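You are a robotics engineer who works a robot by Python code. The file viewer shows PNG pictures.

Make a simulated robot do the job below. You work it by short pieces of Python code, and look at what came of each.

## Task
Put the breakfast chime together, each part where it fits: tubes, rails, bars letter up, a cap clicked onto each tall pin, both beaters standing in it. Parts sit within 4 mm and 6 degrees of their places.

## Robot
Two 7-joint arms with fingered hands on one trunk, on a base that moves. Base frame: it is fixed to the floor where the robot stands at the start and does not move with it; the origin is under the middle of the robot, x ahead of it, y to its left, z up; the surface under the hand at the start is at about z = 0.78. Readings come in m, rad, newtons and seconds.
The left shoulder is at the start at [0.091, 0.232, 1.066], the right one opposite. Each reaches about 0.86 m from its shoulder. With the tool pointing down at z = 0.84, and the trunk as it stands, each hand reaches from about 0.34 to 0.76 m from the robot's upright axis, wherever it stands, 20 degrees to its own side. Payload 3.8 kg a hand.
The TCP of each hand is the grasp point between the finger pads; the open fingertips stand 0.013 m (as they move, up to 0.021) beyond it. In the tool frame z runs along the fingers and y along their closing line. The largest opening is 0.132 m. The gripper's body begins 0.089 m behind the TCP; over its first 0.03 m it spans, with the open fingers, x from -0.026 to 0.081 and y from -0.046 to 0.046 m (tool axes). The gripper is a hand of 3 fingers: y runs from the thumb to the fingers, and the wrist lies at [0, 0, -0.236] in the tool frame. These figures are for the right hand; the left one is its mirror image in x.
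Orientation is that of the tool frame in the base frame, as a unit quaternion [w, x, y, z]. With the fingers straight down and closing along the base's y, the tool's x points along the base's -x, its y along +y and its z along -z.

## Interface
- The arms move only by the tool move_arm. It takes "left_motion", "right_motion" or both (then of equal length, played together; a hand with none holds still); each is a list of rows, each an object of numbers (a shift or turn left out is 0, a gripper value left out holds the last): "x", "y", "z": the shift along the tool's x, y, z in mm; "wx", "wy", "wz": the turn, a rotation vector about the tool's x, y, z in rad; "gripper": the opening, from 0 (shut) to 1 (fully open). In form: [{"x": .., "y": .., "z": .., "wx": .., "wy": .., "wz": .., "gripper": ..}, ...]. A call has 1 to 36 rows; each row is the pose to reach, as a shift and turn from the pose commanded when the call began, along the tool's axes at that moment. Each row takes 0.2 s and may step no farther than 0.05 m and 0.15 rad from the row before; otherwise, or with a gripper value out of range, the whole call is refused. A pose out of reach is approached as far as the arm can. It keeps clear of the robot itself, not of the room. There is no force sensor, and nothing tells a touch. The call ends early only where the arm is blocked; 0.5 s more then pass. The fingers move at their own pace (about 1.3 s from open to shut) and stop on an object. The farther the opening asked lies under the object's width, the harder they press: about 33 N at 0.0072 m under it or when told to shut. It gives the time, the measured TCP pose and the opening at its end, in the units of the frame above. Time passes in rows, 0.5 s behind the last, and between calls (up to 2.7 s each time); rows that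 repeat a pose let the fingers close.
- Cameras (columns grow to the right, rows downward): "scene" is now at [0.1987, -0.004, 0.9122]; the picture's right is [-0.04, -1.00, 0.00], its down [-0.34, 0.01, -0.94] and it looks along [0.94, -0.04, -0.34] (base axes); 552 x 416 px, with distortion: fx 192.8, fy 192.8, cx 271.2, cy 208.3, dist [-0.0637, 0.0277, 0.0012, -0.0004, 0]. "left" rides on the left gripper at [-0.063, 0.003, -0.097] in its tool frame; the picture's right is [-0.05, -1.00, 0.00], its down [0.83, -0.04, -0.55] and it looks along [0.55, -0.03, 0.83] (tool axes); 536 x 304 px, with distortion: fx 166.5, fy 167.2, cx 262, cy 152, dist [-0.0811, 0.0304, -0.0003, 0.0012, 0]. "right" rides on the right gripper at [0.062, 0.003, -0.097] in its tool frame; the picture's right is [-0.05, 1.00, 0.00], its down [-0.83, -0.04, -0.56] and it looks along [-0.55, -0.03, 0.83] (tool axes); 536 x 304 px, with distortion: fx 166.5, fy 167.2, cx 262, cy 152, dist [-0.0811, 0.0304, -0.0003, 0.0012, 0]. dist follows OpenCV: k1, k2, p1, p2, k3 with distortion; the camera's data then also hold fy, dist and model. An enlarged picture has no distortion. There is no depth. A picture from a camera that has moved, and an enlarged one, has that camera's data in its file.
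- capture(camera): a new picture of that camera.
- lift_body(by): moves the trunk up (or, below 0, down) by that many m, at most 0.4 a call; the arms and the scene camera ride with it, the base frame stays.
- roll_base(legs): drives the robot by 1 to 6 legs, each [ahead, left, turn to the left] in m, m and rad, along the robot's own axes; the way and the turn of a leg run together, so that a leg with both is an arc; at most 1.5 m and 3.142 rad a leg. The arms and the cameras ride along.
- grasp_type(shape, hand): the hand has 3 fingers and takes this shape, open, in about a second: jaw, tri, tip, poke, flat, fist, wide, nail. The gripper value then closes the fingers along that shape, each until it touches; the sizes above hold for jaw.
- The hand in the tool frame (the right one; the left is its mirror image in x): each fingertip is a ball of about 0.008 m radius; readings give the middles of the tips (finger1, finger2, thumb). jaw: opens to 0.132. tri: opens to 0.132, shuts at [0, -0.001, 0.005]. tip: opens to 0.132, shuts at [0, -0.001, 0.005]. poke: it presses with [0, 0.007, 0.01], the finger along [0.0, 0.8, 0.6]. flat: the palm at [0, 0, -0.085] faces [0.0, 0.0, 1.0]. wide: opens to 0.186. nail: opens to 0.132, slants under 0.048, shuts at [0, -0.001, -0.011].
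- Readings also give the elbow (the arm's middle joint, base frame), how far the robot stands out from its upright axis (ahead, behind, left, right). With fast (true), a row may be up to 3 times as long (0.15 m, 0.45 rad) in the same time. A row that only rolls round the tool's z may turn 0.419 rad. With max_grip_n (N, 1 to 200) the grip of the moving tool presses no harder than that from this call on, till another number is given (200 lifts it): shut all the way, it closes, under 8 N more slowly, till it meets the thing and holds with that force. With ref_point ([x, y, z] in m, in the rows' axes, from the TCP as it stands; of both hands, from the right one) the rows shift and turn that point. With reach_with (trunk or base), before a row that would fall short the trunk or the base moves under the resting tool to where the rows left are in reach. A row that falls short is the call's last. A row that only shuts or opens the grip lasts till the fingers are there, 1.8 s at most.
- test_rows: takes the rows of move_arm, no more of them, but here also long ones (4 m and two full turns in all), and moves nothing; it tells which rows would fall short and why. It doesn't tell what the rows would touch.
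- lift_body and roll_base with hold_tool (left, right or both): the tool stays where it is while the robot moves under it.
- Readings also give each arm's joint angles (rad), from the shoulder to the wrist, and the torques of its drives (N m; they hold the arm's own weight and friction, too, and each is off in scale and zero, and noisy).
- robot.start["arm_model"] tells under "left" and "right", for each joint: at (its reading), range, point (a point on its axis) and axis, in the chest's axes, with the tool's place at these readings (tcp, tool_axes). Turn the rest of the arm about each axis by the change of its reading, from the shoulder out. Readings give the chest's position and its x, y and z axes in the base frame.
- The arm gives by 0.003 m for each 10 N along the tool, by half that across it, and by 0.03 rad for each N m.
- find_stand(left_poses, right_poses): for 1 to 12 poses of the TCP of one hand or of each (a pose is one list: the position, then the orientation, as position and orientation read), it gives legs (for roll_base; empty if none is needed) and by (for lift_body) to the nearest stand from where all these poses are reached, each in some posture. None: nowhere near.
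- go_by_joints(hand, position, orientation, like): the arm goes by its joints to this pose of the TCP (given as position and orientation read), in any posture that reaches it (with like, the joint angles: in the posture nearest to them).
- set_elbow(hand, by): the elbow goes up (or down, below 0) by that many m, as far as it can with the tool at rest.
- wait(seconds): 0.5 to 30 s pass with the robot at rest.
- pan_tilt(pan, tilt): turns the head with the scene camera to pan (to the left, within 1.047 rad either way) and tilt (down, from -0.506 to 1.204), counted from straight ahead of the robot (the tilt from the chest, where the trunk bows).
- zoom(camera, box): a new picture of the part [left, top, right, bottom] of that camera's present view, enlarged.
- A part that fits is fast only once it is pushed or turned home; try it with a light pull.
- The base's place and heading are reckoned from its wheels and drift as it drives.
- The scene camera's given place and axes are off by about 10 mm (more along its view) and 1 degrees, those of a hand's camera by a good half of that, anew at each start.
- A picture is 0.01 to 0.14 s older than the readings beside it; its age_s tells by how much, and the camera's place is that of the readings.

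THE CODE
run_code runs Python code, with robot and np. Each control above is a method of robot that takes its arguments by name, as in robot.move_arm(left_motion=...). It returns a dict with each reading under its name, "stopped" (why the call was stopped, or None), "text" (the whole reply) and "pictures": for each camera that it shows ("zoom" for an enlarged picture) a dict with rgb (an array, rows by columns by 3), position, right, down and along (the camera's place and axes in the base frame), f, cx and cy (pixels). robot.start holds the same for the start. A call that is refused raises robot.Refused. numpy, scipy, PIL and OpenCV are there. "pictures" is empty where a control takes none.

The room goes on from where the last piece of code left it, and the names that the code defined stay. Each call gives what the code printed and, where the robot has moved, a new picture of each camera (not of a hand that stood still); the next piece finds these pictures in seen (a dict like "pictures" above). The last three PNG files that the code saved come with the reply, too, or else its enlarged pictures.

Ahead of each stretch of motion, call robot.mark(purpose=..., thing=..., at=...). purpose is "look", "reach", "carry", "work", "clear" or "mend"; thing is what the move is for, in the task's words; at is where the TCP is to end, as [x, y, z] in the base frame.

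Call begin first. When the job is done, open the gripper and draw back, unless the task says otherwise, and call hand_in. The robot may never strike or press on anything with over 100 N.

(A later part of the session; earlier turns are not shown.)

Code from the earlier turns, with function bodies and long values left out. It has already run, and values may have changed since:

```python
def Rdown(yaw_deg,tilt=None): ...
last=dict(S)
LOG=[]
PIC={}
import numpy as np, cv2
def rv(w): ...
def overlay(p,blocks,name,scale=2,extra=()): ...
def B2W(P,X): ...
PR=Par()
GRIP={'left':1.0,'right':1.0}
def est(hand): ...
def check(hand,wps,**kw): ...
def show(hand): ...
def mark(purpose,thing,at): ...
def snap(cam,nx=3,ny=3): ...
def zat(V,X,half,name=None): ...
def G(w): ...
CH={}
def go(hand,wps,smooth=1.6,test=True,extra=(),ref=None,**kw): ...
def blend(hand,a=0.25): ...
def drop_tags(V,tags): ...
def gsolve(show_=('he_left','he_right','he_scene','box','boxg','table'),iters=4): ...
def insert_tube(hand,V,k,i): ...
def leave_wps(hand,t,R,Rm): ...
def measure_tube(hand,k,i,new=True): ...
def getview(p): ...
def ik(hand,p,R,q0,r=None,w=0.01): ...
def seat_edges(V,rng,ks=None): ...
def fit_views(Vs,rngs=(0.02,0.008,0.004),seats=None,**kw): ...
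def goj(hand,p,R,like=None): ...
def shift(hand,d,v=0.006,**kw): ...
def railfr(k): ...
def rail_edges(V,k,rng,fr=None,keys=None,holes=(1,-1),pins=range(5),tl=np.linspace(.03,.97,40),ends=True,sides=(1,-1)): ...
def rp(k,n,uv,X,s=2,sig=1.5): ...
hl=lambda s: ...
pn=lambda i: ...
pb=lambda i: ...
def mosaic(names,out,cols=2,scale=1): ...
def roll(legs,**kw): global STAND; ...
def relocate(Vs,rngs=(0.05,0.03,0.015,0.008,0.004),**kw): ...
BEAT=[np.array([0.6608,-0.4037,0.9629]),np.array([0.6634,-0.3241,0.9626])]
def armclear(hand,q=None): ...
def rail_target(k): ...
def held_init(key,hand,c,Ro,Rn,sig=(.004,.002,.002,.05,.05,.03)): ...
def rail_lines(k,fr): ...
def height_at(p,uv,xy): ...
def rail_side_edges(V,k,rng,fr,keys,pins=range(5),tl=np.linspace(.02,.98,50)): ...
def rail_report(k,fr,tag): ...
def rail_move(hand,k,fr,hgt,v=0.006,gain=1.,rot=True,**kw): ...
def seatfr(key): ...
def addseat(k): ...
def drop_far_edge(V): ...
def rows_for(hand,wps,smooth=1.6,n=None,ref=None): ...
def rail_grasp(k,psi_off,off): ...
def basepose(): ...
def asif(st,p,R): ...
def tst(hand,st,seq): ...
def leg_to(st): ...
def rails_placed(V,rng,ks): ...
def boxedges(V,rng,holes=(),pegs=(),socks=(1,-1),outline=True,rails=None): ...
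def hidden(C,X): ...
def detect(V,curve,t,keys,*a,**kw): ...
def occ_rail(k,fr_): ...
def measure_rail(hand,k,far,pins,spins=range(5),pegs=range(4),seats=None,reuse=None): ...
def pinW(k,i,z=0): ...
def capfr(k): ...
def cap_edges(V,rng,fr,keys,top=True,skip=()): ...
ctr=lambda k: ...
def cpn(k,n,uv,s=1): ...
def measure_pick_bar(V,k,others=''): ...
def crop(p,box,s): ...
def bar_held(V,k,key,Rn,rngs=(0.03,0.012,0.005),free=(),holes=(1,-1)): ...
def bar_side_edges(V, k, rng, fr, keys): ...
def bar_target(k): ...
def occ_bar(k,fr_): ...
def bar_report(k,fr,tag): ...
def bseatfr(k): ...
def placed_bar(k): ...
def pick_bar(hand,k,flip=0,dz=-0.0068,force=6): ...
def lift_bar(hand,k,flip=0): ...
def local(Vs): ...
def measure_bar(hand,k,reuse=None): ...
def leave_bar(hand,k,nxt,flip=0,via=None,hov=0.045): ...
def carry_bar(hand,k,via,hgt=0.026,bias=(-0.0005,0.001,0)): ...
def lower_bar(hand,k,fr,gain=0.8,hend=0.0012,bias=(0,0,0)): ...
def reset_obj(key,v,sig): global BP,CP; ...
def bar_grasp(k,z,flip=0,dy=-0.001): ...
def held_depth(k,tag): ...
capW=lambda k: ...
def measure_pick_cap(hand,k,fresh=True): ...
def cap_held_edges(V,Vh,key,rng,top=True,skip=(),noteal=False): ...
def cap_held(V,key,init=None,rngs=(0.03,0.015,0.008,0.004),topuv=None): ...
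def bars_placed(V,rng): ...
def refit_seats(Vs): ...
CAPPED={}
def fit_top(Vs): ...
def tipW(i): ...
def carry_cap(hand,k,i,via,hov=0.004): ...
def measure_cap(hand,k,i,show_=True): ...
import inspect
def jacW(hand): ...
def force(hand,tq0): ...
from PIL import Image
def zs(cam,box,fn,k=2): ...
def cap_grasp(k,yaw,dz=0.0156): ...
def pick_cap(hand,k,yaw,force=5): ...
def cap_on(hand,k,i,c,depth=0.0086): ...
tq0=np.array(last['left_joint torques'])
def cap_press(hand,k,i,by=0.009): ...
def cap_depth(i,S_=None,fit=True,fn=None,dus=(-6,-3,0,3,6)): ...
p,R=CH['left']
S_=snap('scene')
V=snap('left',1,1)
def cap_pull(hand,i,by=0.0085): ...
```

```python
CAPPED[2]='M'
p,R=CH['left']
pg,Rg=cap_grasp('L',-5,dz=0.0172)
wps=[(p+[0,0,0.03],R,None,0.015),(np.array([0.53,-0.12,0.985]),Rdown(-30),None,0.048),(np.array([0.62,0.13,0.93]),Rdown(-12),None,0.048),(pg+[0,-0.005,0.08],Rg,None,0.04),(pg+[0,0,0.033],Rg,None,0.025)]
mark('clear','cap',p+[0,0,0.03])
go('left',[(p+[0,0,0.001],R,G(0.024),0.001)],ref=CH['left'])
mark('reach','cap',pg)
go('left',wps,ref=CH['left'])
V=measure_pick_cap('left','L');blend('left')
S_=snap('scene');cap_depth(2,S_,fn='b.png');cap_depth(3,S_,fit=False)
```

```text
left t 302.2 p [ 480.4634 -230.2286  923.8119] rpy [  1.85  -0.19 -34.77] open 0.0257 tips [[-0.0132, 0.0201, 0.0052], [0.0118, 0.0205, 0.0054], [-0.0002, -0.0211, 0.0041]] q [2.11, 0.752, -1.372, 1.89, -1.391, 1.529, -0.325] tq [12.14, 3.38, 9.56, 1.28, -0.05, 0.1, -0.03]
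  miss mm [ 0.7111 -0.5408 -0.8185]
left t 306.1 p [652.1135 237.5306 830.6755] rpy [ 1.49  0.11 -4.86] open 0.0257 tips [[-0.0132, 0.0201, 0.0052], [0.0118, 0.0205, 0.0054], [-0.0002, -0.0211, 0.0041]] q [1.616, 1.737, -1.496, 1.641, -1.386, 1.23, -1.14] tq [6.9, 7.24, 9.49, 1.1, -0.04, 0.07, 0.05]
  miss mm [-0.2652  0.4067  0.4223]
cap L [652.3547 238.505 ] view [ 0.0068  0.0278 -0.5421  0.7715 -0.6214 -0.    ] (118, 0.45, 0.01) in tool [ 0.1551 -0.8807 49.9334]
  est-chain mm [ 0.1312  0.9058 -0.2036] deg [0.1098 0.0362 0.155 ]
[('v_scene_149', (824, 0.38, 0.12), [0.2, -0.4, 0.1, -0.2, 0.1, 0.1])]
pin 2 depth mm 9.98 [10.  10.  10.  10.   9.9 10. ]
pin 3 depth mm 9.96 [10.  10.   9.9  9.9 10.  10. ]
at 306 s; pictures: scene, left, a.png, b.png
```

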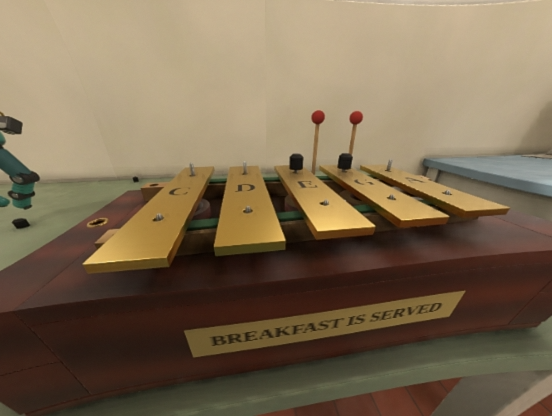

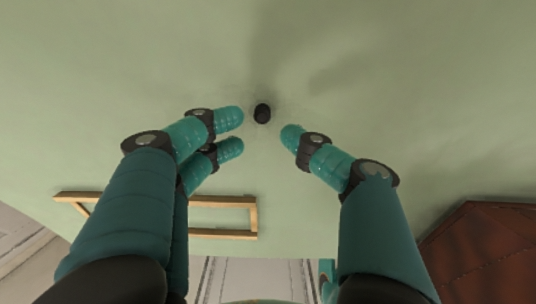

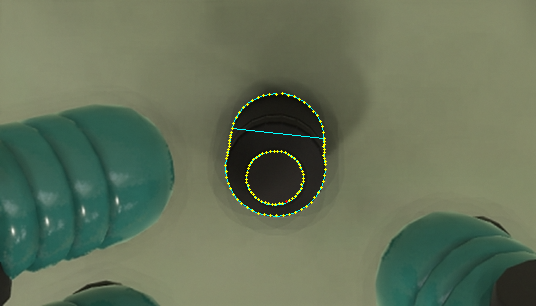

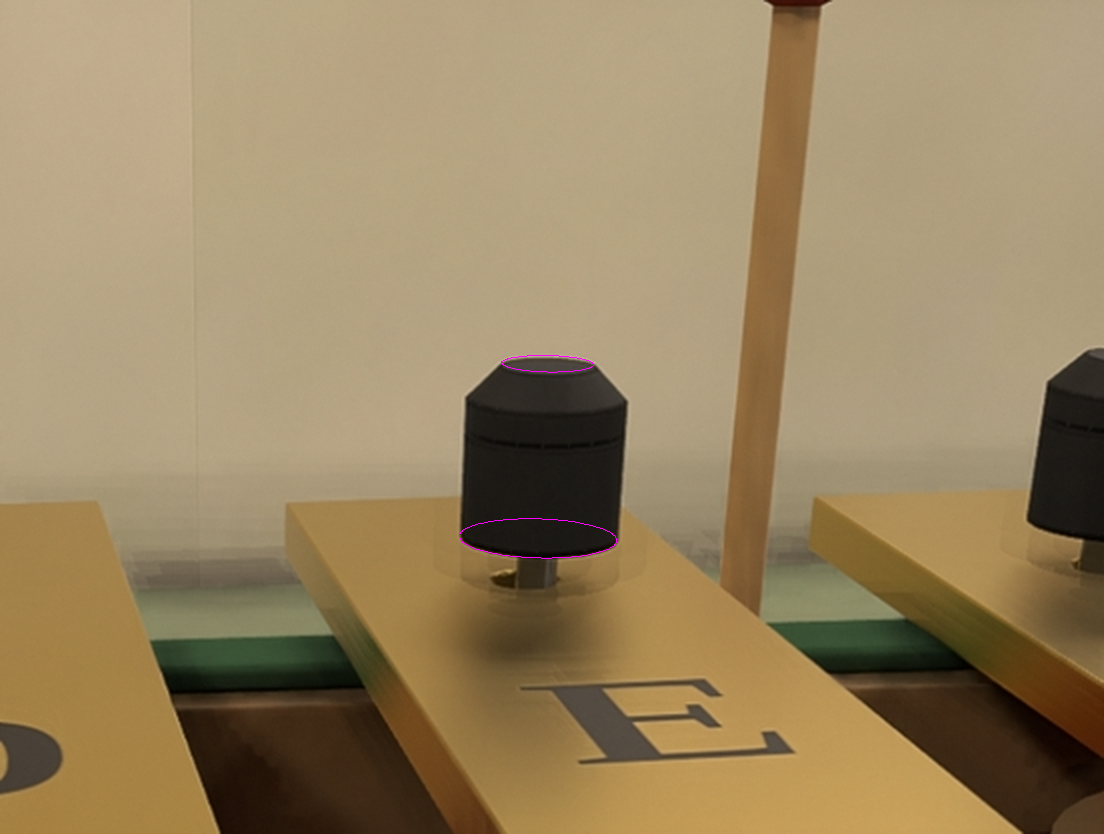

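```python
def cap_grasp(k,yaw,dz=0.016):
    R=Rdown(yaw)@rv([-0.025,0,0]);return capW(k)+[0,0,dz]-R@[0,0.0020,0],R
V=pick_cap('left','L',-5)
```

```text
left t 307.4 p [650.8208 236.3649 797.0516] rpy [ 1.5   0.09 -4.72] open 0.0257 tips [[-0.0132, 0.0201, 0.0052], [0.0118, 0.0205, 0.0054], [-0.0002, -0.0211, 0.0041]] q [1.555, 1.7, -1.511, 1.63, -1.408, 1.152, -1.126] tq [7.09, 7.14, 8.83, 1.0, -0.07, 0.0, 0.01]
  miss mm [-1.3596 -0.1483  0.9909]
cap L [652.3544 238.505 ] view [ 0.3605 -0.0306 -0.2231  0.3172 -0.8862 -0.0125] (114, 0.66, 0.15) in tool [-0.5144  1.4809 16.6901]
err [-0.4867  0.1159  0.6952]
left t 309.1 p [651.0626 236.018  797.5295] rpy [ 1.46 -0.01 -4.73] open 0.0047 tips [[-0.0119, 0.0119, 0.0056], [0.0122, 0.01, 0.0052], [0.0002, -0.0125, 0.0043]] q [1.557, 1.7, -1.511, 1.63, -1.407, 1.152, -1.126] tq [7.07, 7.3, 8.73, 0.91, -0.1, 0.12, -0.01]
held_capL_151 [ 0.18  1.74 16.55] tilt in tool deg [4.6 1.2] (76, 1.07, 0.04) bottom [651.535  238.5472 780.8375]
at 309 s; pictures: scene, left, a.png
```

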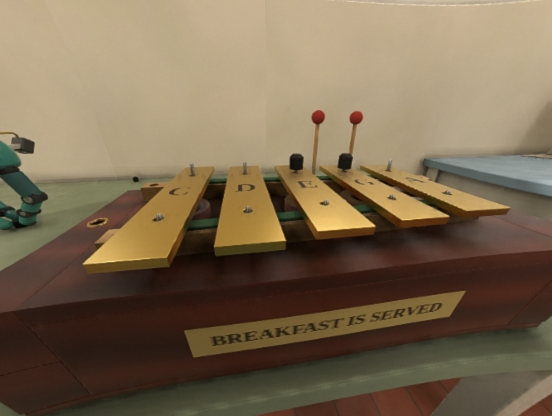

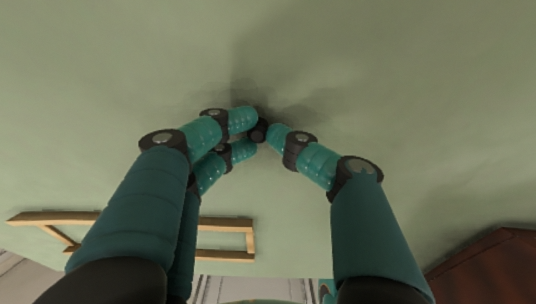

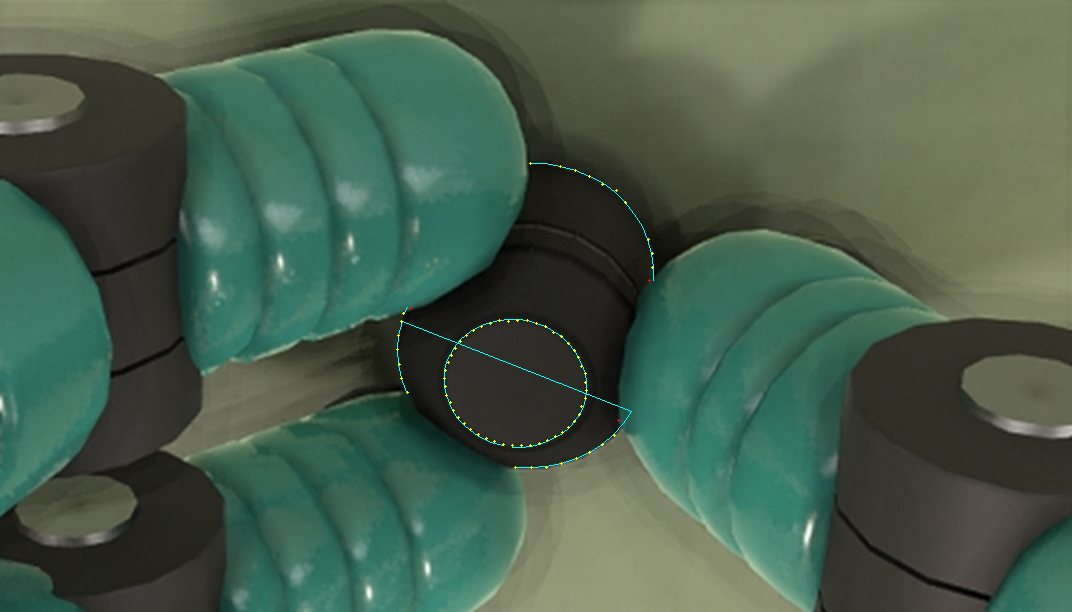

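```python
blend('left',0.5)
carry_cap('left','L',1,[(np.array([0.63,0.19,0.90]),-9),(np.array([0.55,-0.03,0.975]),-22),(np.array([0.497,-0.145,0.978]),-28)],hov=0.004)
V,c=measure_cap('left','L',1)
```

```text
est-chain mm [-0.6002  0.2194  1.199 ] deg [0.0668 0.016  0.2919]
left t 313.1 p [ 482.2625 -177.3079  940.0118] rpy [  4.81  -0.82 -27.9 ] open 0.0048 tips [[-0.0126, 0.0109, 0.0054], [0.0115, 0.0098, 0.0053], [-0.0008, -0.0112, 0.0038]] q [2.098, 0.885, -1.34, 2.026, -1.377, 1.595, -0.197] tq [11.24, 3.84, 8.96, 0.89, -0.06, 0.1, -0.05]
  miss mm [-2.0491 -2.09    0.2422]
held_capL_152 [-0.24  2.05 16.4 ] tilt in tool deg [2.4 1.5] (74, 0.67, 0.12) bottom [ 484.1663 -174.1926  923.4248]
[('v_left_152', (315, 0.48, 0.12), [-0.1, 0.3, 0.4, 1.7, -0.4, 0.9]), ('v_scene_152', (817, 0.52, 0.12), [0.2, -0.6, 0.1, 0.3, 0.4, 1.0])]
cap bottom - pin tip mm [-1.47 -1.18  4.49] lean deg [-0.5 -2.6]
at 313 s; pictures: scene, left, a.png, b.png
```

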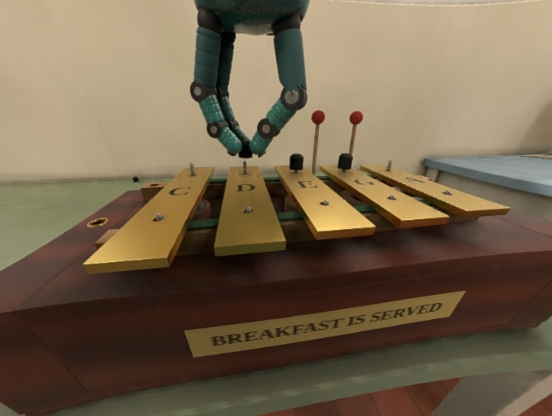

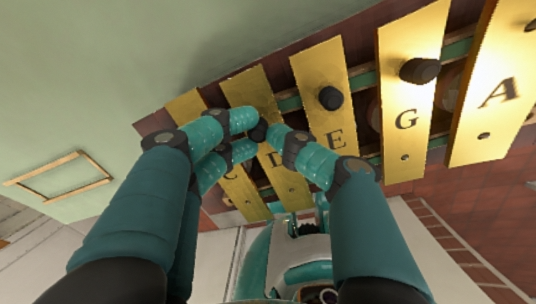

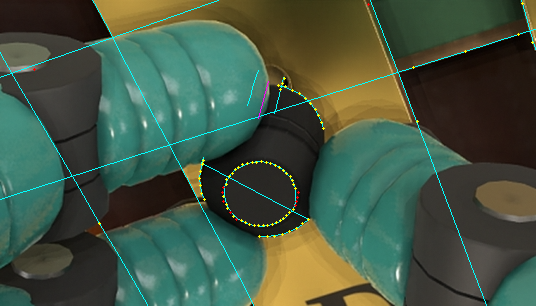

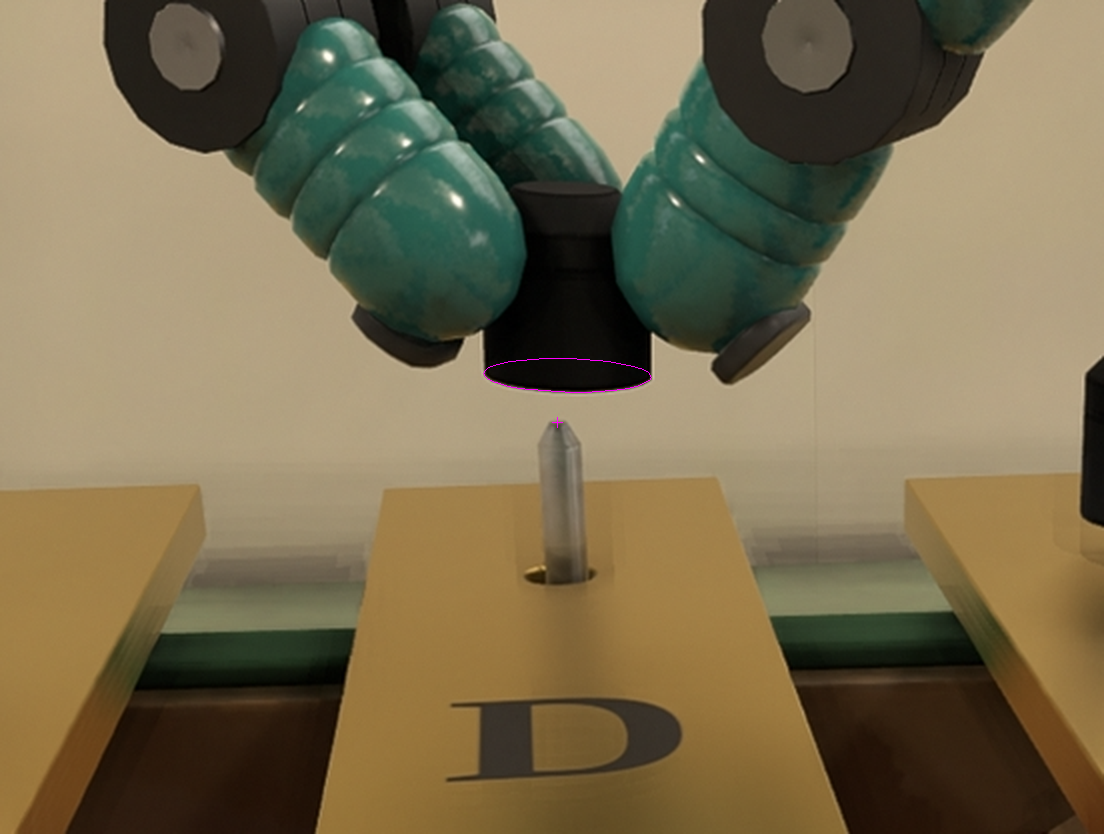

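```python
def cap_press(hand,k,i,by=0.0118):
    p,R=CH[hand];s=-R[:,1]*0.0006;s[2]=0;tq0=np.array(last[hand+'_joint torques'])
    mark('work','cap',est(hand)[0]+[0,0,-0.005])
    go(hand,[(p+s+[0,0,-0.001],R,0,0.0012),(p+s+[0,0,-by],R,0,0.002)],ref=CH[hand],max_grip_n=20,smooth=0.5)
    force(hand,tq0);S_=snap('scene');d=cap_depth(i,S_,fn='c.png');return d,tq0
V,c=cap_on('left','L',1,c)
d=(c-tipW(1))*1000
if d[2]<-6.5 and np.linalg.norm(d[:2])<1.2: dep,tq0=cap_press('left','L',1)
```

```text
left t 314.6 p [ 484.1099 -175.4999  927.3764] rpy [  4.83  -0.87 -27.96] open 0.0048 tips [[-0.0126, 0.0109, 0.0054], [0.0115, 0.0098, 0.0053], [-0.0008, -0.0112, 0.0038]] q [2.075, 0.885, -1.353, 2.035, -1.407, 1.58, -0.197] tq [10.88, 3.48, 8.85, 0.98, -0.25, 0.22, -0.01]
  miss mm [-1.4528 -1.2848  0.6939]
held_capL_153 [-0.2   1.91 16.17] tilt in tool deg [3.4 2. ] (74, 0.63, 0.14) bottom [ 486.0368 -172.5237  911.5753]
[('v_left_153', (266, 0.52, 0.07), [-0.1, 0.1, 0.3, 1.2, 0.1, 0.2]), ('v_scene_153', (810, 0.51, 0.13), [0.2, -0.7, 0.1, 0.3, 0.5, 1.0])]
cap bottom - pin tip mm [ 0.31  0.25 -7.47] lean deg [ 0.3 -1.9]
left t 316.2 p [ 483.359  -176.5949  922.5634] rpy [  4.86  -1.11 -27.95] open 0.0051 tips [[-0.0122, 0.0103, 0.0049], [0.0119, 0.0073, 0.0036], [0.0003, -0.009, 0.0019]] q [2.065, 0.88, -1.358, 2.037, -1.421, 1.573, -0.192] tq [7.48, 2.5, 3.13, 0.69, -0.76, -0.01, -0.08]
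  miss mm [-1.9231 -1.8516  7.6808]
force on thing N (base) [  3.5  -0.1 -14.4] z only -13.2
[('v_scene_154', (806, 0.39, 0.12), [0.3, -0.5, 0.1, 0.1, 0.5, 0.5])]
pin 1 depth mm 9.92 [9.9 9.9 9.9 9.9 9.9 9.9]
at 316 s; pictures: scene, left, a.png, b.png, c.png
```

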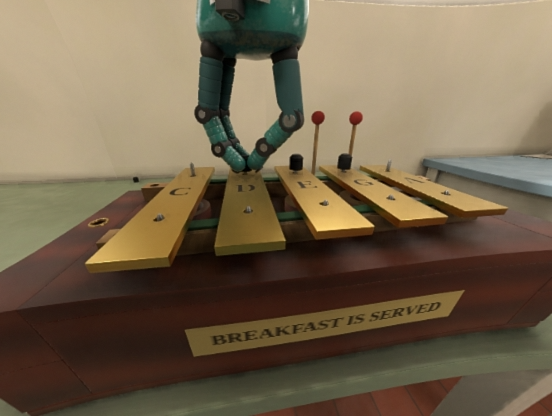

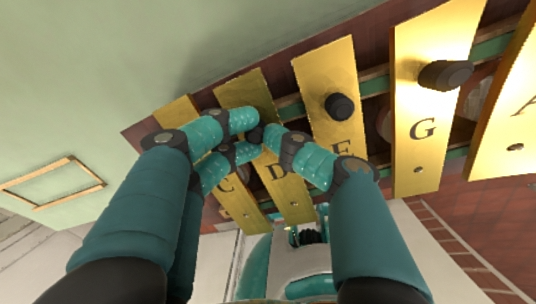

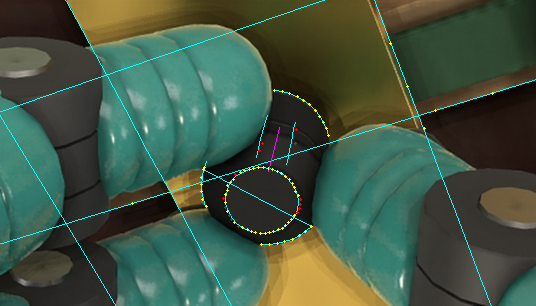

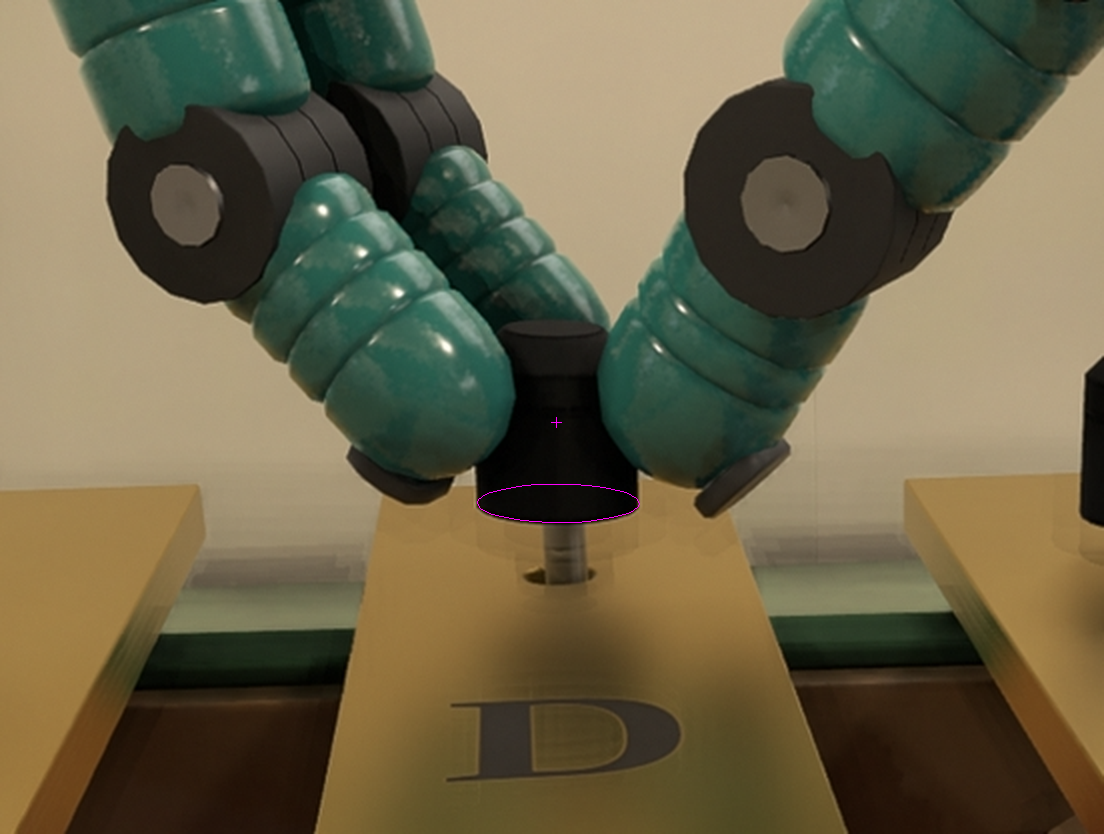

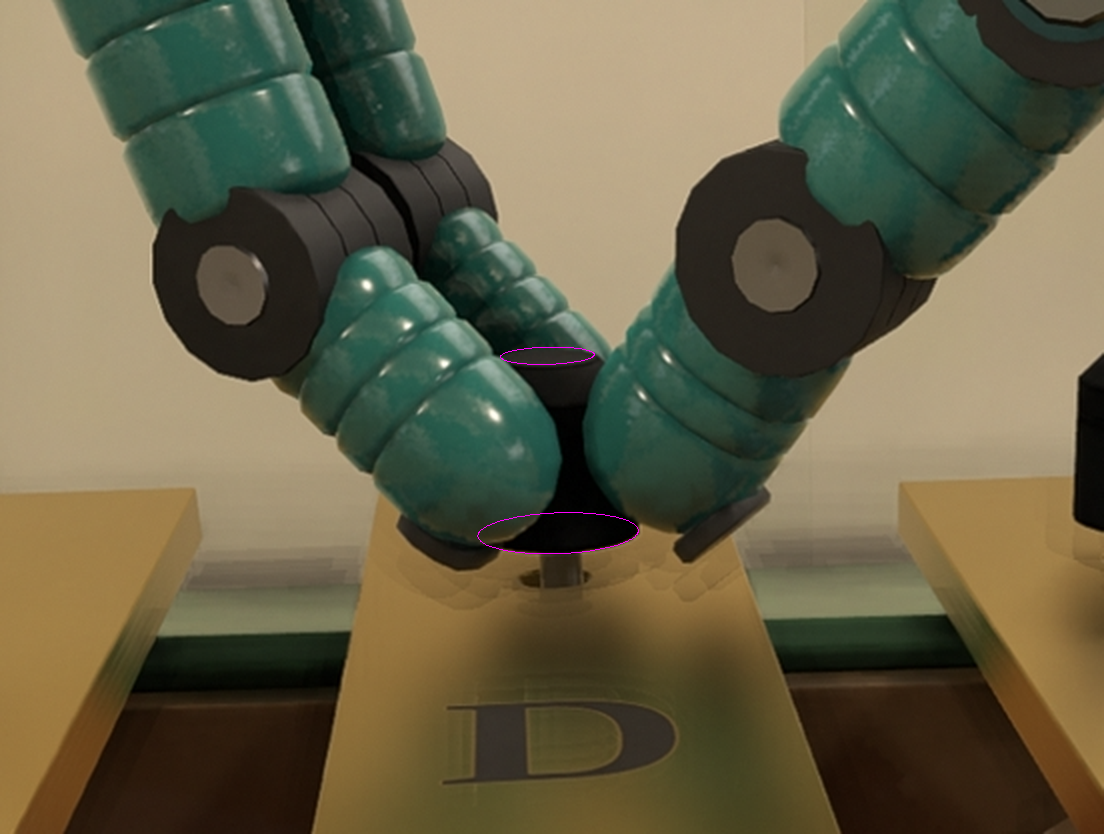

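```python
cap_pull('left',1,0.0118);force('left',tq0)
```

```text
left t 317.8 p [ 483.3495 -175.8471  925.3981] rpy [  4.78  -0.78 -27.89] open 0.0039 tips [[-0.0121, 0.0105, 0.005], [0.0121, 0.0072, 0.0055], [-0.0001, -0.0102, 0.0045]] q [2.068, 0.883, -1.351, 2.035, -1.41, 1.58, -0.194] tq [12.44, 5.03, 10.01, 0.83, -0.21, 0.88, -0.05]
  miss mm [-1.9326 -1.1037 -1.2845]
force on thing N (base) [0.5 2.8 5.8] z only 4.8
at 318 s; pictures: scene, left, a.png
```

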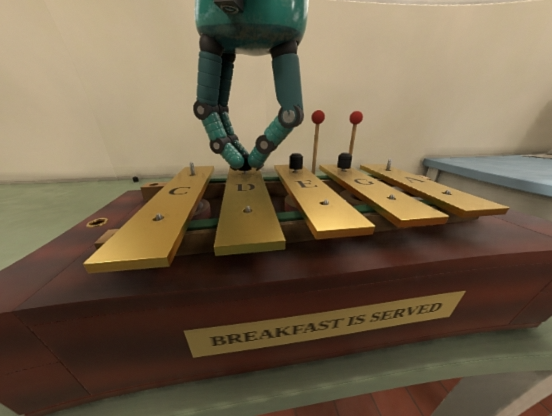

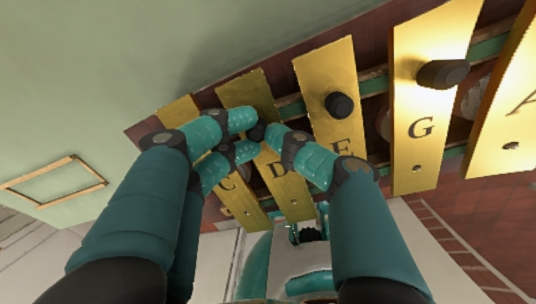

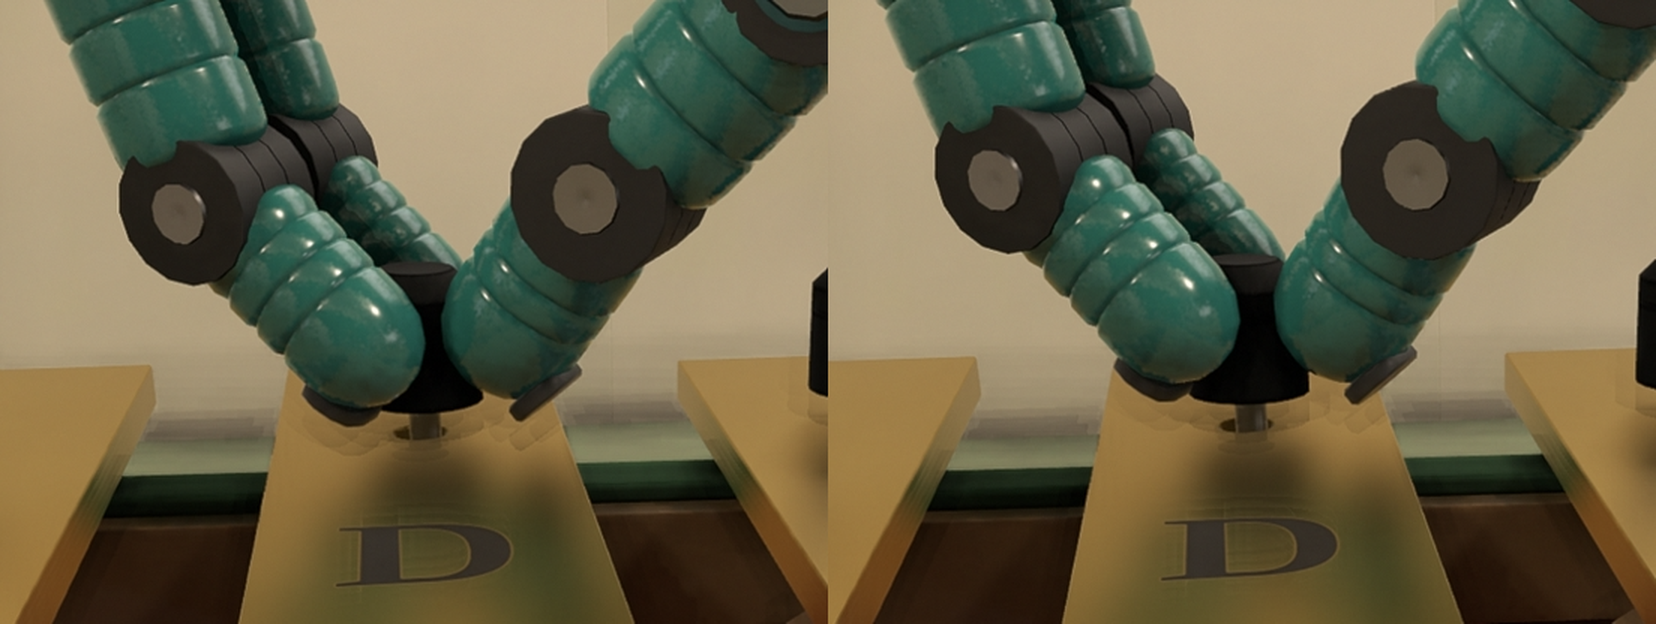

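```python
CAPPED[1]='L'
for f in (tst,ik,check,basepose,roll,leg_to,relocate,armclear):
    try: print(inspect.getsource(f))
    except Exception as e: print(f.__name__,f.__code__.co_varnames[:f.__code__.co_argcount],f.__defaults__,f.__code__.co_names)
show('right');print(last['stands out'],last['trunk travel left (down, up)'],basepose(),last['chest position'])
print([ (np.round(j['range'],2)) for j in robot.start['arm_model']['right']['joints']] if 'joints' in robot.start['arm_model']['right'] else robot.start['arm_model']['right'])
```

```text
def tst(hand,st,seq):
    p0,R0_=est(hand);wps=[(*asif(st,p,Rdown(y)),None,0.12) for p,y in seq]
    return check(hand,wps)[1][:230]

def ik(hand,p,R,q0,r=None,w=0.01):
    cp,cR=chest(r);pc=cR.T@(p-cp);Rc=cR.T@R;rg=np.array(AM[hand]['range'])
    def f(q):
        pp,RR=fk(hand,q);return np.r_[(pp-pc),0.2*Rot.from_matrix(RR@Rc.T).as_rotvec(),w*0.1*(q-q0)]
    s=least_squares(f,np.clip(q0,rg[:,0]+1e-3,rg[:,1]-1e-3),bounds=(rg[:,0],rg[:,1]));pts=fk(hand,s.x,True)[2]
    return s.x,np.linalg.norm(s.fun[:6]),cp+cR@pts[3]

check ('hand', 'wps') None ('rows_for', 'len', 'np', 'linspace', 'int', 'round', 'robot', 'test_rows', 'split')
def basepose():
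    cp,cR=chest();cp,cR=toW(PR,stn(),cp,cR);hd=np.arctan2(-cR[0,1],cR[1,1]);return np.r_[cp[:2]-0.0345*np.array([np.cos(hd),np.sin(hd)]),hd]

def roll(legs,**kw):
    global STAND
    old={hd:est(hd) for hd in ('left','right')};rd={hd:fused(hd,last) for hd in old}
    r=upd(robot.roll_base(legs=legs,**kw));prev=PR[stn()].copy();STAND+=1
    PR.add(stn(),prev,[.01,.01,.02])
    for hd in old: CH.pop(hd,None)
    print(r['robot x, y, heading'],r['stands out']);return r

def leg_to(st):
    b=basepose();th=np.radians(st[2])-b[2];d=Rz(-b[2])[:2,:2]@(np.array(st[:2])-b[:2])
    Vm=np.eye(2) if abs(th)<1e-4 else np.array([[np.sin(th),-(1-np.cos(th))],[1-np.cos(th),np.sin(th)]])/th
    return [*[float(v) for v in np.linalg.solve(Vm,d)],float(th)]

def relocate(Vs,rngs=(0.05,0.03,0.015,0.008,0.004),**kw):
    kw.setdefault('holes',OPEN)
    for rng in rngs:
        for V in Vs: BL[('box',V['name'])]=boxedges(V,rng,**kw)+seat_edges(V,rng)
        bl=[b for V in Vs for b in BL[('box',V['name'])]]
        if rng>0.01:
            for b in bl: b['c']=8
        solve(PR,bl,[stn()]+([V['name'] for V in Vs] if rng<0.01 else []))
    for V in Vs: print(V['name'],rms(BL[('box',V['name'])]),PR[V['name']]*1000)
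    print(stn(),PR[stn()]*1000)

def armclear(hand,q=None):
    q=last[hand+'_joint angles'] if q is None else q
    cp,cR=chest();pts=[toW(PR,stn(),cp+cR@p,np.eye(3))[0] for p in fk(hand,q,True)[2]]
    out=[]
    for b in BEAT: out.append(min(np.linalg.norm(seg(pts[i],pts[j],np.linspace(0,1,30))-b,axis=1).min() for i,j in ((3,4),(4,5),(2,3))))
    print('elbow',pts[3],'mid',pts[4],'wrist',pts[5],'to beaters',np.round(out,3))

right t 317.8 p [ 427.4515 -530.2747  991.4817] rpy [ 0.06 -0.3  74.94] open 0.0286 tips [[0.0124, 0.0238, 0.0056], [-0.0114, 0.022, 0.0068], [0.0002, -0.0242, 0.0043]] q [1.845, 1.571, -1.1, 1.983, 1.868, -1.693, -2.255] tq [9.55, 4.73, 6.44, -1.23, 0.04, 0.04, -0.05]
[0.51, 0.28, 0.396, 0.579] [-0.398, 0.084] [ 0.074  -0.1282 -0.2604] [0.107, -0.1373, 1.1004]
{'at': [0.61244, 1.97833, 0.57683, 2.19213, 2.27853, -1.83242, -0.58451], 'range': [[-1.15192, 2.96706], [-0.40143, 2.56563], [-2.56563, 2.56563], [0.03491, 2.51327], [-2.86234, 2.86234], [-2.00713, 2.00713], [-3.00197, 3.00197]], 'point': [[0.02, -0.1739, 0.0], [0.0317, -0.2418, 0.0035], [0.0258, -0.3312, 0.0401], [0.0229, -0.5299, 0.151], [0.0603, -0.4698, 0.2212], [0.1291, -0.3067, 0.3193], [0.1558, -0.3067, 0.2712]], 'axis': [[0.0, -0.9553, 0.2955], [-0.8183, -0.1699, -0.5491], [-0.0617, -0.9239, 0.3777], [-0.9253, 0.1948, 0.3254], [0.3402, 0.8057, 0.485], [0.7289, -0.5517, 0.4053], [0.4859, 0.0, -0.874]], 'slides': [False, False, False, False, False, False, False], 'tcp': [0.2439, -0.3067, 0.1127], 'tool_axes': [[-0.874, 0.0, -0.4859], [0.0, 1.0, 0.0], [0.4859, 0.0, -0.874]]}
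at 318 s; pictures: none, as the robot has not moved
```

```python
t4=tipW(4)+[0,0,0.006];cR=capW('R')+[0,0,0.016]
SL=B2W(PR,[0,PR['boxg'][3],0]);SR=B2W(PR,[0,-PR['boxg'][3],0]);print(SL,SR,BEAT)
def chk(hand,seq): return check(hand,[(np.array(p,float),Rdown(y),None,0.12) for p,y in seq])[1][:200]
for y0,y1 in ((75,60),(60,20),(40,0),(30,-20),(75,110),(100,130)):
    print(y0,y1,chk('right',[(cR+[0,0,0.08],y0),(cR,y0),(cR+[0,0,0.17],y0),(t4+[0,0,0.05],y1),(t4,y1)]))
import inspect
cF=capW('F')+[0,0,0.016];t0=tipW(0)+[0,0,0.006];b1,b2=np.array(BEAT[0]),np.array(BEAT[1])
for st in ((0.11,-0.05,-40),(0.12,-0.06,-38),(0.13,-0.04,-30),(0.125,-0.09,-40)):
  for yF in (-15,):
    print(st,'F',tst('left',st,[((0.6,0,1.0),-25),(cF+[0,0,0.1],yF),(cF,yF)]))
    print(st,'pin0',tst('left',st,[((0.6,0,1.0),-25),(t0+[0,0,0.05],-30),(t0,-30)]))
```

```text
[ 0.4433 -0.0396  0.8803] [ 0.4332 -0.4163  0.8803] [array([ 0.6608, -0.4037,  0.9629]), array([ 0.6634, -0.3241,  0.9626])]
75 60 every row is in reach
60 20 every row is in reach
40 0 every row is in reach
30 -20 every row is in reach
75 110 every row is in reach
100 130 every row is in reach
(0.11, -0.05, -40) F every row is in reach
(0.11, -0.05, -40) pin0 every row is in reach
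(0.12, -0.06, -38) F every row is in reach
(0.12, -0.06, -38) pin0 every row is in reach
(0.13, -0.04, -30) F every row is in reach
(0.13, -0.04, -30) pin0 every row is in reach
(0.125, -0.09, -40) F every row is in reach
(0.125, -0.09, -40) pin0 left hand would fall short: row 7, 8 (row 7: joint 4, 6 at its end (1 is at the shoulder); short by 0.025 m and 0.017 rad; another posture of the arm reaches the last pose; with reach_with the robot looks for a place from which th
at 318 s; pictures: scene
```

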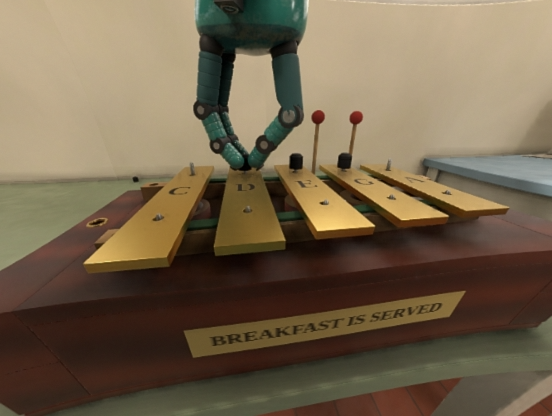

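```python
def sh(s): return 'ok' if 'every row' in s else s[22:130]
for st in ((0.11,-0.05,-40),(0.12,-0.06,-36),(0.13,-0.04,-30),(0.13,-0.06,-30),(0.13,-0.07,-27),(0.0745,-0.126,-15)):
    print(st)
    print('   F',sh(tst('left',st,[((0.6,0,1.0),-25),(cF+[0,0,0.1],-15),(cF,-15)])),'| pin0',sh(tst('left',st,[((0.6,0,1.0),-25),(t0+[0,0,0.05],-30),(t0,-30)])))
    for nm,b,S in (('b2->SL',b2,SL),('b1->SR',b1,SR)):
        for hand,y in (('left',-40),('right',20)):
            print('  ',nm,hand,'pick',sh(tst(hand,st,[(b+[0,0,0.08],y),(b,y),(b+[0,0,0.16],y)])),'| put',sh(tst(hand,st,[(S+[0,0,0.24],y),(S+[0,0,0.13],y)])))
```

```text
(0.11, -0.05, -40)
   F ok | pin0 ok
   b2->SL left pick ok | put hort: row 5, 6 (row 5: joint 4, 6 at its end (1 is at the shoulder); short by 0.005 m and 0.0 rad; another p
   b2->SL right pick short: row 5, 6, 7, 8 (row 5: the arm is stretched; short by 0.022 m and 0.017 rad; no clear posture reaches | put short: row 4, 5, 6, 7, 8 (row 4: the arm would meet the other arm; short by 0.012 m and 0.017 rad; no clear 
   b1->SR left pick hort: row 5, 6 (row 5: the arm is stretched; short by 0.005 m and 0.0 rad; no clear posture reaches the last | put ok
   b1->SR right pick short: row 5, 6, 7, 8 (row 5: the arm is stretched; short by 0.034 m and 0.035 rad; no clear posture reaches | put ok
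(0.12, -0.06, -36)
   F ok | pin0 ok
   b2->SL left pick ok | put hort: row 5 (row 5: joint 4, 6 at its end (1 is at the shoulder); short by 0.033 m and 0.0 rad; another post
   b2->SL right pick short: row 6, 7, 8 (row 6: the arm is stretched; short by 0.014 m and 0.017 rad; no clear posture reaches th | put short: row 5, 6, 7, 8 (row 5: the arm would meet the other arm; short by 0.095 m and 0.105 rad; another post
   b1->SR left pick hort: row 5, 6 (row 5: the arm is stretched; short by 0.013 m and 0.0 rad; no clear posture reaches the last | put ok
   b1->SR right pick short: row 6, 7, 8 (row 6: the arm is stretched; short by 0.023 m and 0.035 rad; no clear posture reaches th | put ok
(0.13, -0.04, -30)
   F ok | pin0 ok
   b2->SL left pick ok | put ok
   b2->SL right pick short: row 9 (row 9: the arm is stretched; short by 0.025 m and 0.0 rad; no clear posture reaches the last p | put short: row 5, 6, 7, 8 (row 5: the arm would meet the other arm; short by 0.028 m and 0.035 rad; another post
   b1->SR left pick hort: row 4, 5, 6 (row 4: the arm is stretched; short by 0.022 m and 0.0 rad; no clear posture reaches the l | put ok
   b1->SR right pick short: row 8, 9 (row 8: the arm is stretched; short by 0.013 m and 0.0 rad; no clear posture reaches the las | put ok
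(0.13, -0.06, -30)
   F ok | pin0 ok
   b2->SL left pick ok | put hort: row 5 (row 5: joint 4, 6 at its end (1 is at the shoulder); short by 0.013 m and 0.0 rad; another post
   b2->SL right pick short: row 9 (row 9: the arm is stretched; short by 0.023 m and 0.0 rad; no clear posture reaches the last p | put short: row 5, 6, 7, 8 (row 5: the arm would meet the other arm; short by 0.038 m and 0.052 rad; another post
   b1->SR left pick hort: row 4, 5, 6 (row 4: the arm is stretched; short by 0.005 m and 0.0 rad; no clear posture reaches the l | put ok
   b1->SR right pick short: row 8, 9 (row 8: the arm is stretched; short by 0.003 m and 0.0 rad; no clear posture reaches the las | put ok
(0.13, -0.07, -27)
   F ok | pin0 ok
   b2->SL left pick ok | put hort: row 5 (row 5: joint 4, 6 at its end (1 is at the shoulder); short by 0.008 m and 0.0 rad; another post
   b2->SL right pick ok | put short: row 6, 7, 8, 9 (row 6: the arm would meet the other arm; short by 0.054 m and 0.07 rad; another postu
   b1->SR left pick hort: row 4, 5, 6 (row 4: the arm is stretched; short by 0.01 m and 0.0 rad; no clear posture reaches the la | put ok
   b1->SR right pick ok | put ok
(0.0745, -0.126, -15)
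   F hort: row 6, 7, 8 (row 6: the arm is stretched; short by 0.06 m and 0.035 rad; no clear posture reaches the  | pin0 ok
   b2->SL left pick hort: row 5, 6 (row 5: the arm is stretched; short by 0.058 m and 0.0 rad; no clear posture reaches the last | put ok
   b2->SL right pick short: row 11 (row 11: the arm is stretched; short by 0.003 m and 0.0 rad; no clear posture reaches the last | put short: row 6, 7, 8, 9, 10 (row 6: the arm would meet the other arm; short by 0.063 m and 0.122 rad; the last
   b1->SR left pick hort: row 4, 5, 6, 7 (row 4: the arm is stretched; short by 0.038 m and 0.035 rad; no clear posture reaches  | put ok
   b1->SR right pick ok | put ok
at 318 s; pictures: scene
```

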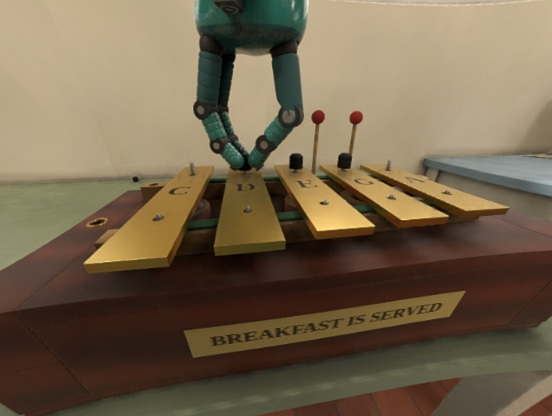

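```python
seenb=[]
for r in LOG:
    try:
        b=tuple(np.round(r['robot x, y, heading'],2))
        if not seenb or np.abs(np.array(b)-seenb[-1]).max()>0.03: seenb.append(np.array(b));print(b,r['stands out'],r['chest position'],r['trunk travel left (down, up)'])
    except Exception as e: pass
for st in ((0.125,-0.055,-27),(0.125,-0.055,-24),(0.13,-0.05,-25),(0.13,-0.06,-23),(0.12,-0.05,-28)):
    print(st)
    print('   F',sh(tst('left',st,[((0.6,0,1.0),-25),(cF+[0,0,0.1],-15),(cF+[0.005,0,0],-15)])),'| pin0',sh(tst('left',st,[((0.6,0,1.0),-25),(t0+[0,0,0.05],-30),(t0,-30)])))
    for nm,b,S,hand,y in (('b2->SL',b2,SL,'left',-40),('b1->SR',b1,SR,'right',20)):
        print('  ',nm,hand,'pick',sh(tst(hand,st,[(b+[0,0,0.08],y),(b,y),(b+[0,0,0.09],y),(b+[-0.05,0.03,0.16],y)])),'| put',sh(tst(hand,st,[(b+[-0.05,0.03,0.16],y),(S+[0,0,0.24],y),(S+[0,0,0.12],y)])))
```

```text
(np.float64(0.0), np.float64(0.0), np.float64(-0.01)) [0.526, 0.28, 0.355, 0.595] [0.0345, 0.0002, 1.1006] [-0.4, 0.082]
(np.float64(0.1), np.float64(-0.19), np.float64(-0.0)) [0.526, 0.28, 0.354, 0.596] [0.134, -0.187, 1.1008] [-0.4, 0.082]
(np.float64(0.11), np.float64(-0.28), np.float64(0.43)) [0.489, 0.28, 0.589, 0.39] [0.1402, -0.268, 1.1006] [-0.399, 0.082]
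(np.float64(0.07), np.float64(-0.13), np.float64(-0.26)) [0.542, 0.28, 0.59, 0.407] [0.1073, -0.1363, 1.0986] [-0.398, 0.084]
(0.125, -0.055, -27)
   F ok | pin0 ok
   b2->SL left pick ok | put ok
   b1->SR right pick ok | put ok
(0.125, -0.055, -24)
   F hort: row 7, 8 (row 7: the arm is stretched; short by 0.008 m and 0.0 rad; the last pose is in reach with th | pin0 ok
   b2->SL left pick ok | put ok
   b1->SR right pick ok | put ok
(0.13, -0.05, -25)
   F ok | pin0 ok
   b2->SL left pick ok | put ok
   b1->SR right pick ok | put ok
(0.13, -0.06, -23)
   F hort: row 7, 8 (row 7: the arm is stretched; short by 0.004 m and 0.0 rad; the last pose is in reach with th | pin0 ok
   b2->SL left pick ok | put ok
   b1->SR right pick ok | put ok
(0.12, -0.05, -28)
   F ok | pin0 ok
   b2->SL left pick ok | put ok
   b1->SR right pick ok | put ok
at 318 s; pictures: scene
```

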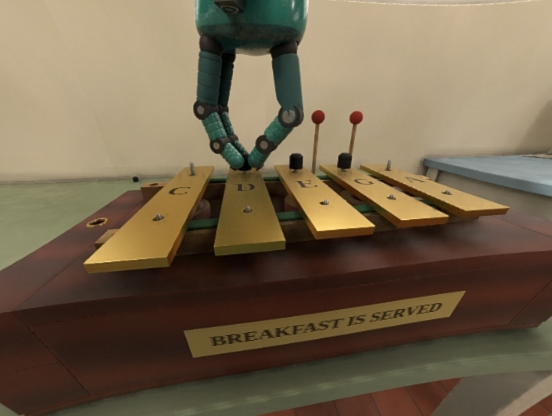

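```python
p,R=CH['left']
mark('clear','cap',[0.62,0.06,0.99])
go('left',[(p+[0,0,0.0],R,G(0.024),0.001)],ref=CH['left'],extra=[{}]) if False else go('left',[(p+[0,0,0.0005],R,G(0.024),0.001)],ref=CH['left'])
go('left',[(p+[0,0,0.035],R,None,0.016),(np.array([0.53,-0.10,0.99]),Rdown(-22),None,0.045),(np.array([0.62,0.08,0.99]),Rdown(-8),None,0.048)],ref=CH['left'])
S_=snap('scene');cap_depth(1,S_,fn='b.png');cap_depth(2,S_,fit=False);cap_depth(3,S_,fit=False)
print('right cam offset',last['right_shape'],GRIP)
pg,Rg=cap_grasp('R',45,dz=0.016)
mark('reach','cap',pg)
go('right',[(pg+[0,0.01,0.13],Rdown(55),G(0.024),0.04),(pg+[0,0,0.07],Rg,None,0.035),(pg+[0,0,0.034],Rg,None,0.025)])
V=measure_pick_cap('right','R');blend('right')
```

```text
left t 319.4 p [ 484.1533 -174.8285  928.1529] rpy [  4.88  -0.87 -27.9 ] open 0.0236 tips [[-0.012, 0.0199, 0.005], [0.0118, 0.0195, 0.0049], [0.0003, -0.021, 0.0038]] q [2.072, 0.887, -1.349, 2.037, -1.408, 1.583, -0.195] tq [11.36, 3.03, 9.11, 1.23, -0.1, 0.15, -0.02]
  miss mm [-1.1288 -0.0852  0.9703]
left t 321.8 p [618.4307  78.9864 989.5673] rpy [ 0.12  0.13 -8.13] open 0.0241 tips [[-0.012, 0.0199, 0.005], [0.0117, 0.0202, 0.0048], [0.0003, -0.021, 0.0038]] q [1.939, 1.602, -1.258, 1.841, -1.288, 1.669, -0.745] tq [8.59, 2.95, 9.15, 0.74, -0.16, 0.17, 0.05]
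  miss mm [-1.5693 -1.0136 -0.4327]
[('v_scene_157', (802, 0.41, 0.13), [0.2, -0.2, 0.1, -0.3, 0.4, 0.4])]
pin 1 depth mm 9.89 [9.9 9.9 9.9 9.9 9.9 9.9]
pin 2 depth mm 9.97 [10.  10.   9.9 10.  10.   9.9]
pin 3 depth mm 9.97 [10.  10.   9.9 10.  10.  10. ]
right cam offset jaw {'left': 0.1818181818181818, 'right': 0.2272727272727273}
right t 323.9 p [ 444.9071 -577.7486  830.1947] rpy [ 1.32  0.08 44.96] open 0.0235 tips [[0.013, 0.0202, 0.0054], [-0.0121, 0.0204, 0.0053], [-0.0001, -0.0206, 0.0041]] q [1.569, 1.522, -1.264, 1.88, 1.644, -1.36, -1.887] tq [9.94, 8.13, 6.74, -0.47, 0.01, 0.09, -0.07]
  miss mm [ 2.8162 -0.8479  0.134 ]
cap R [ 440.5734 -576.3394] view [ 0.0031  0.0261  0.4412  0.1222  0.8867 -0.0021] (118, 0.41, 0.01) in tool [ 1.727   3.0656 50.5353]
  est-chain mm [ 0.1878 -0.7523  0.8235] deg [ 0.1458 -0.011  -0.1058]
at 324 s; pictures: scene, right, left, b.png, a.png
```

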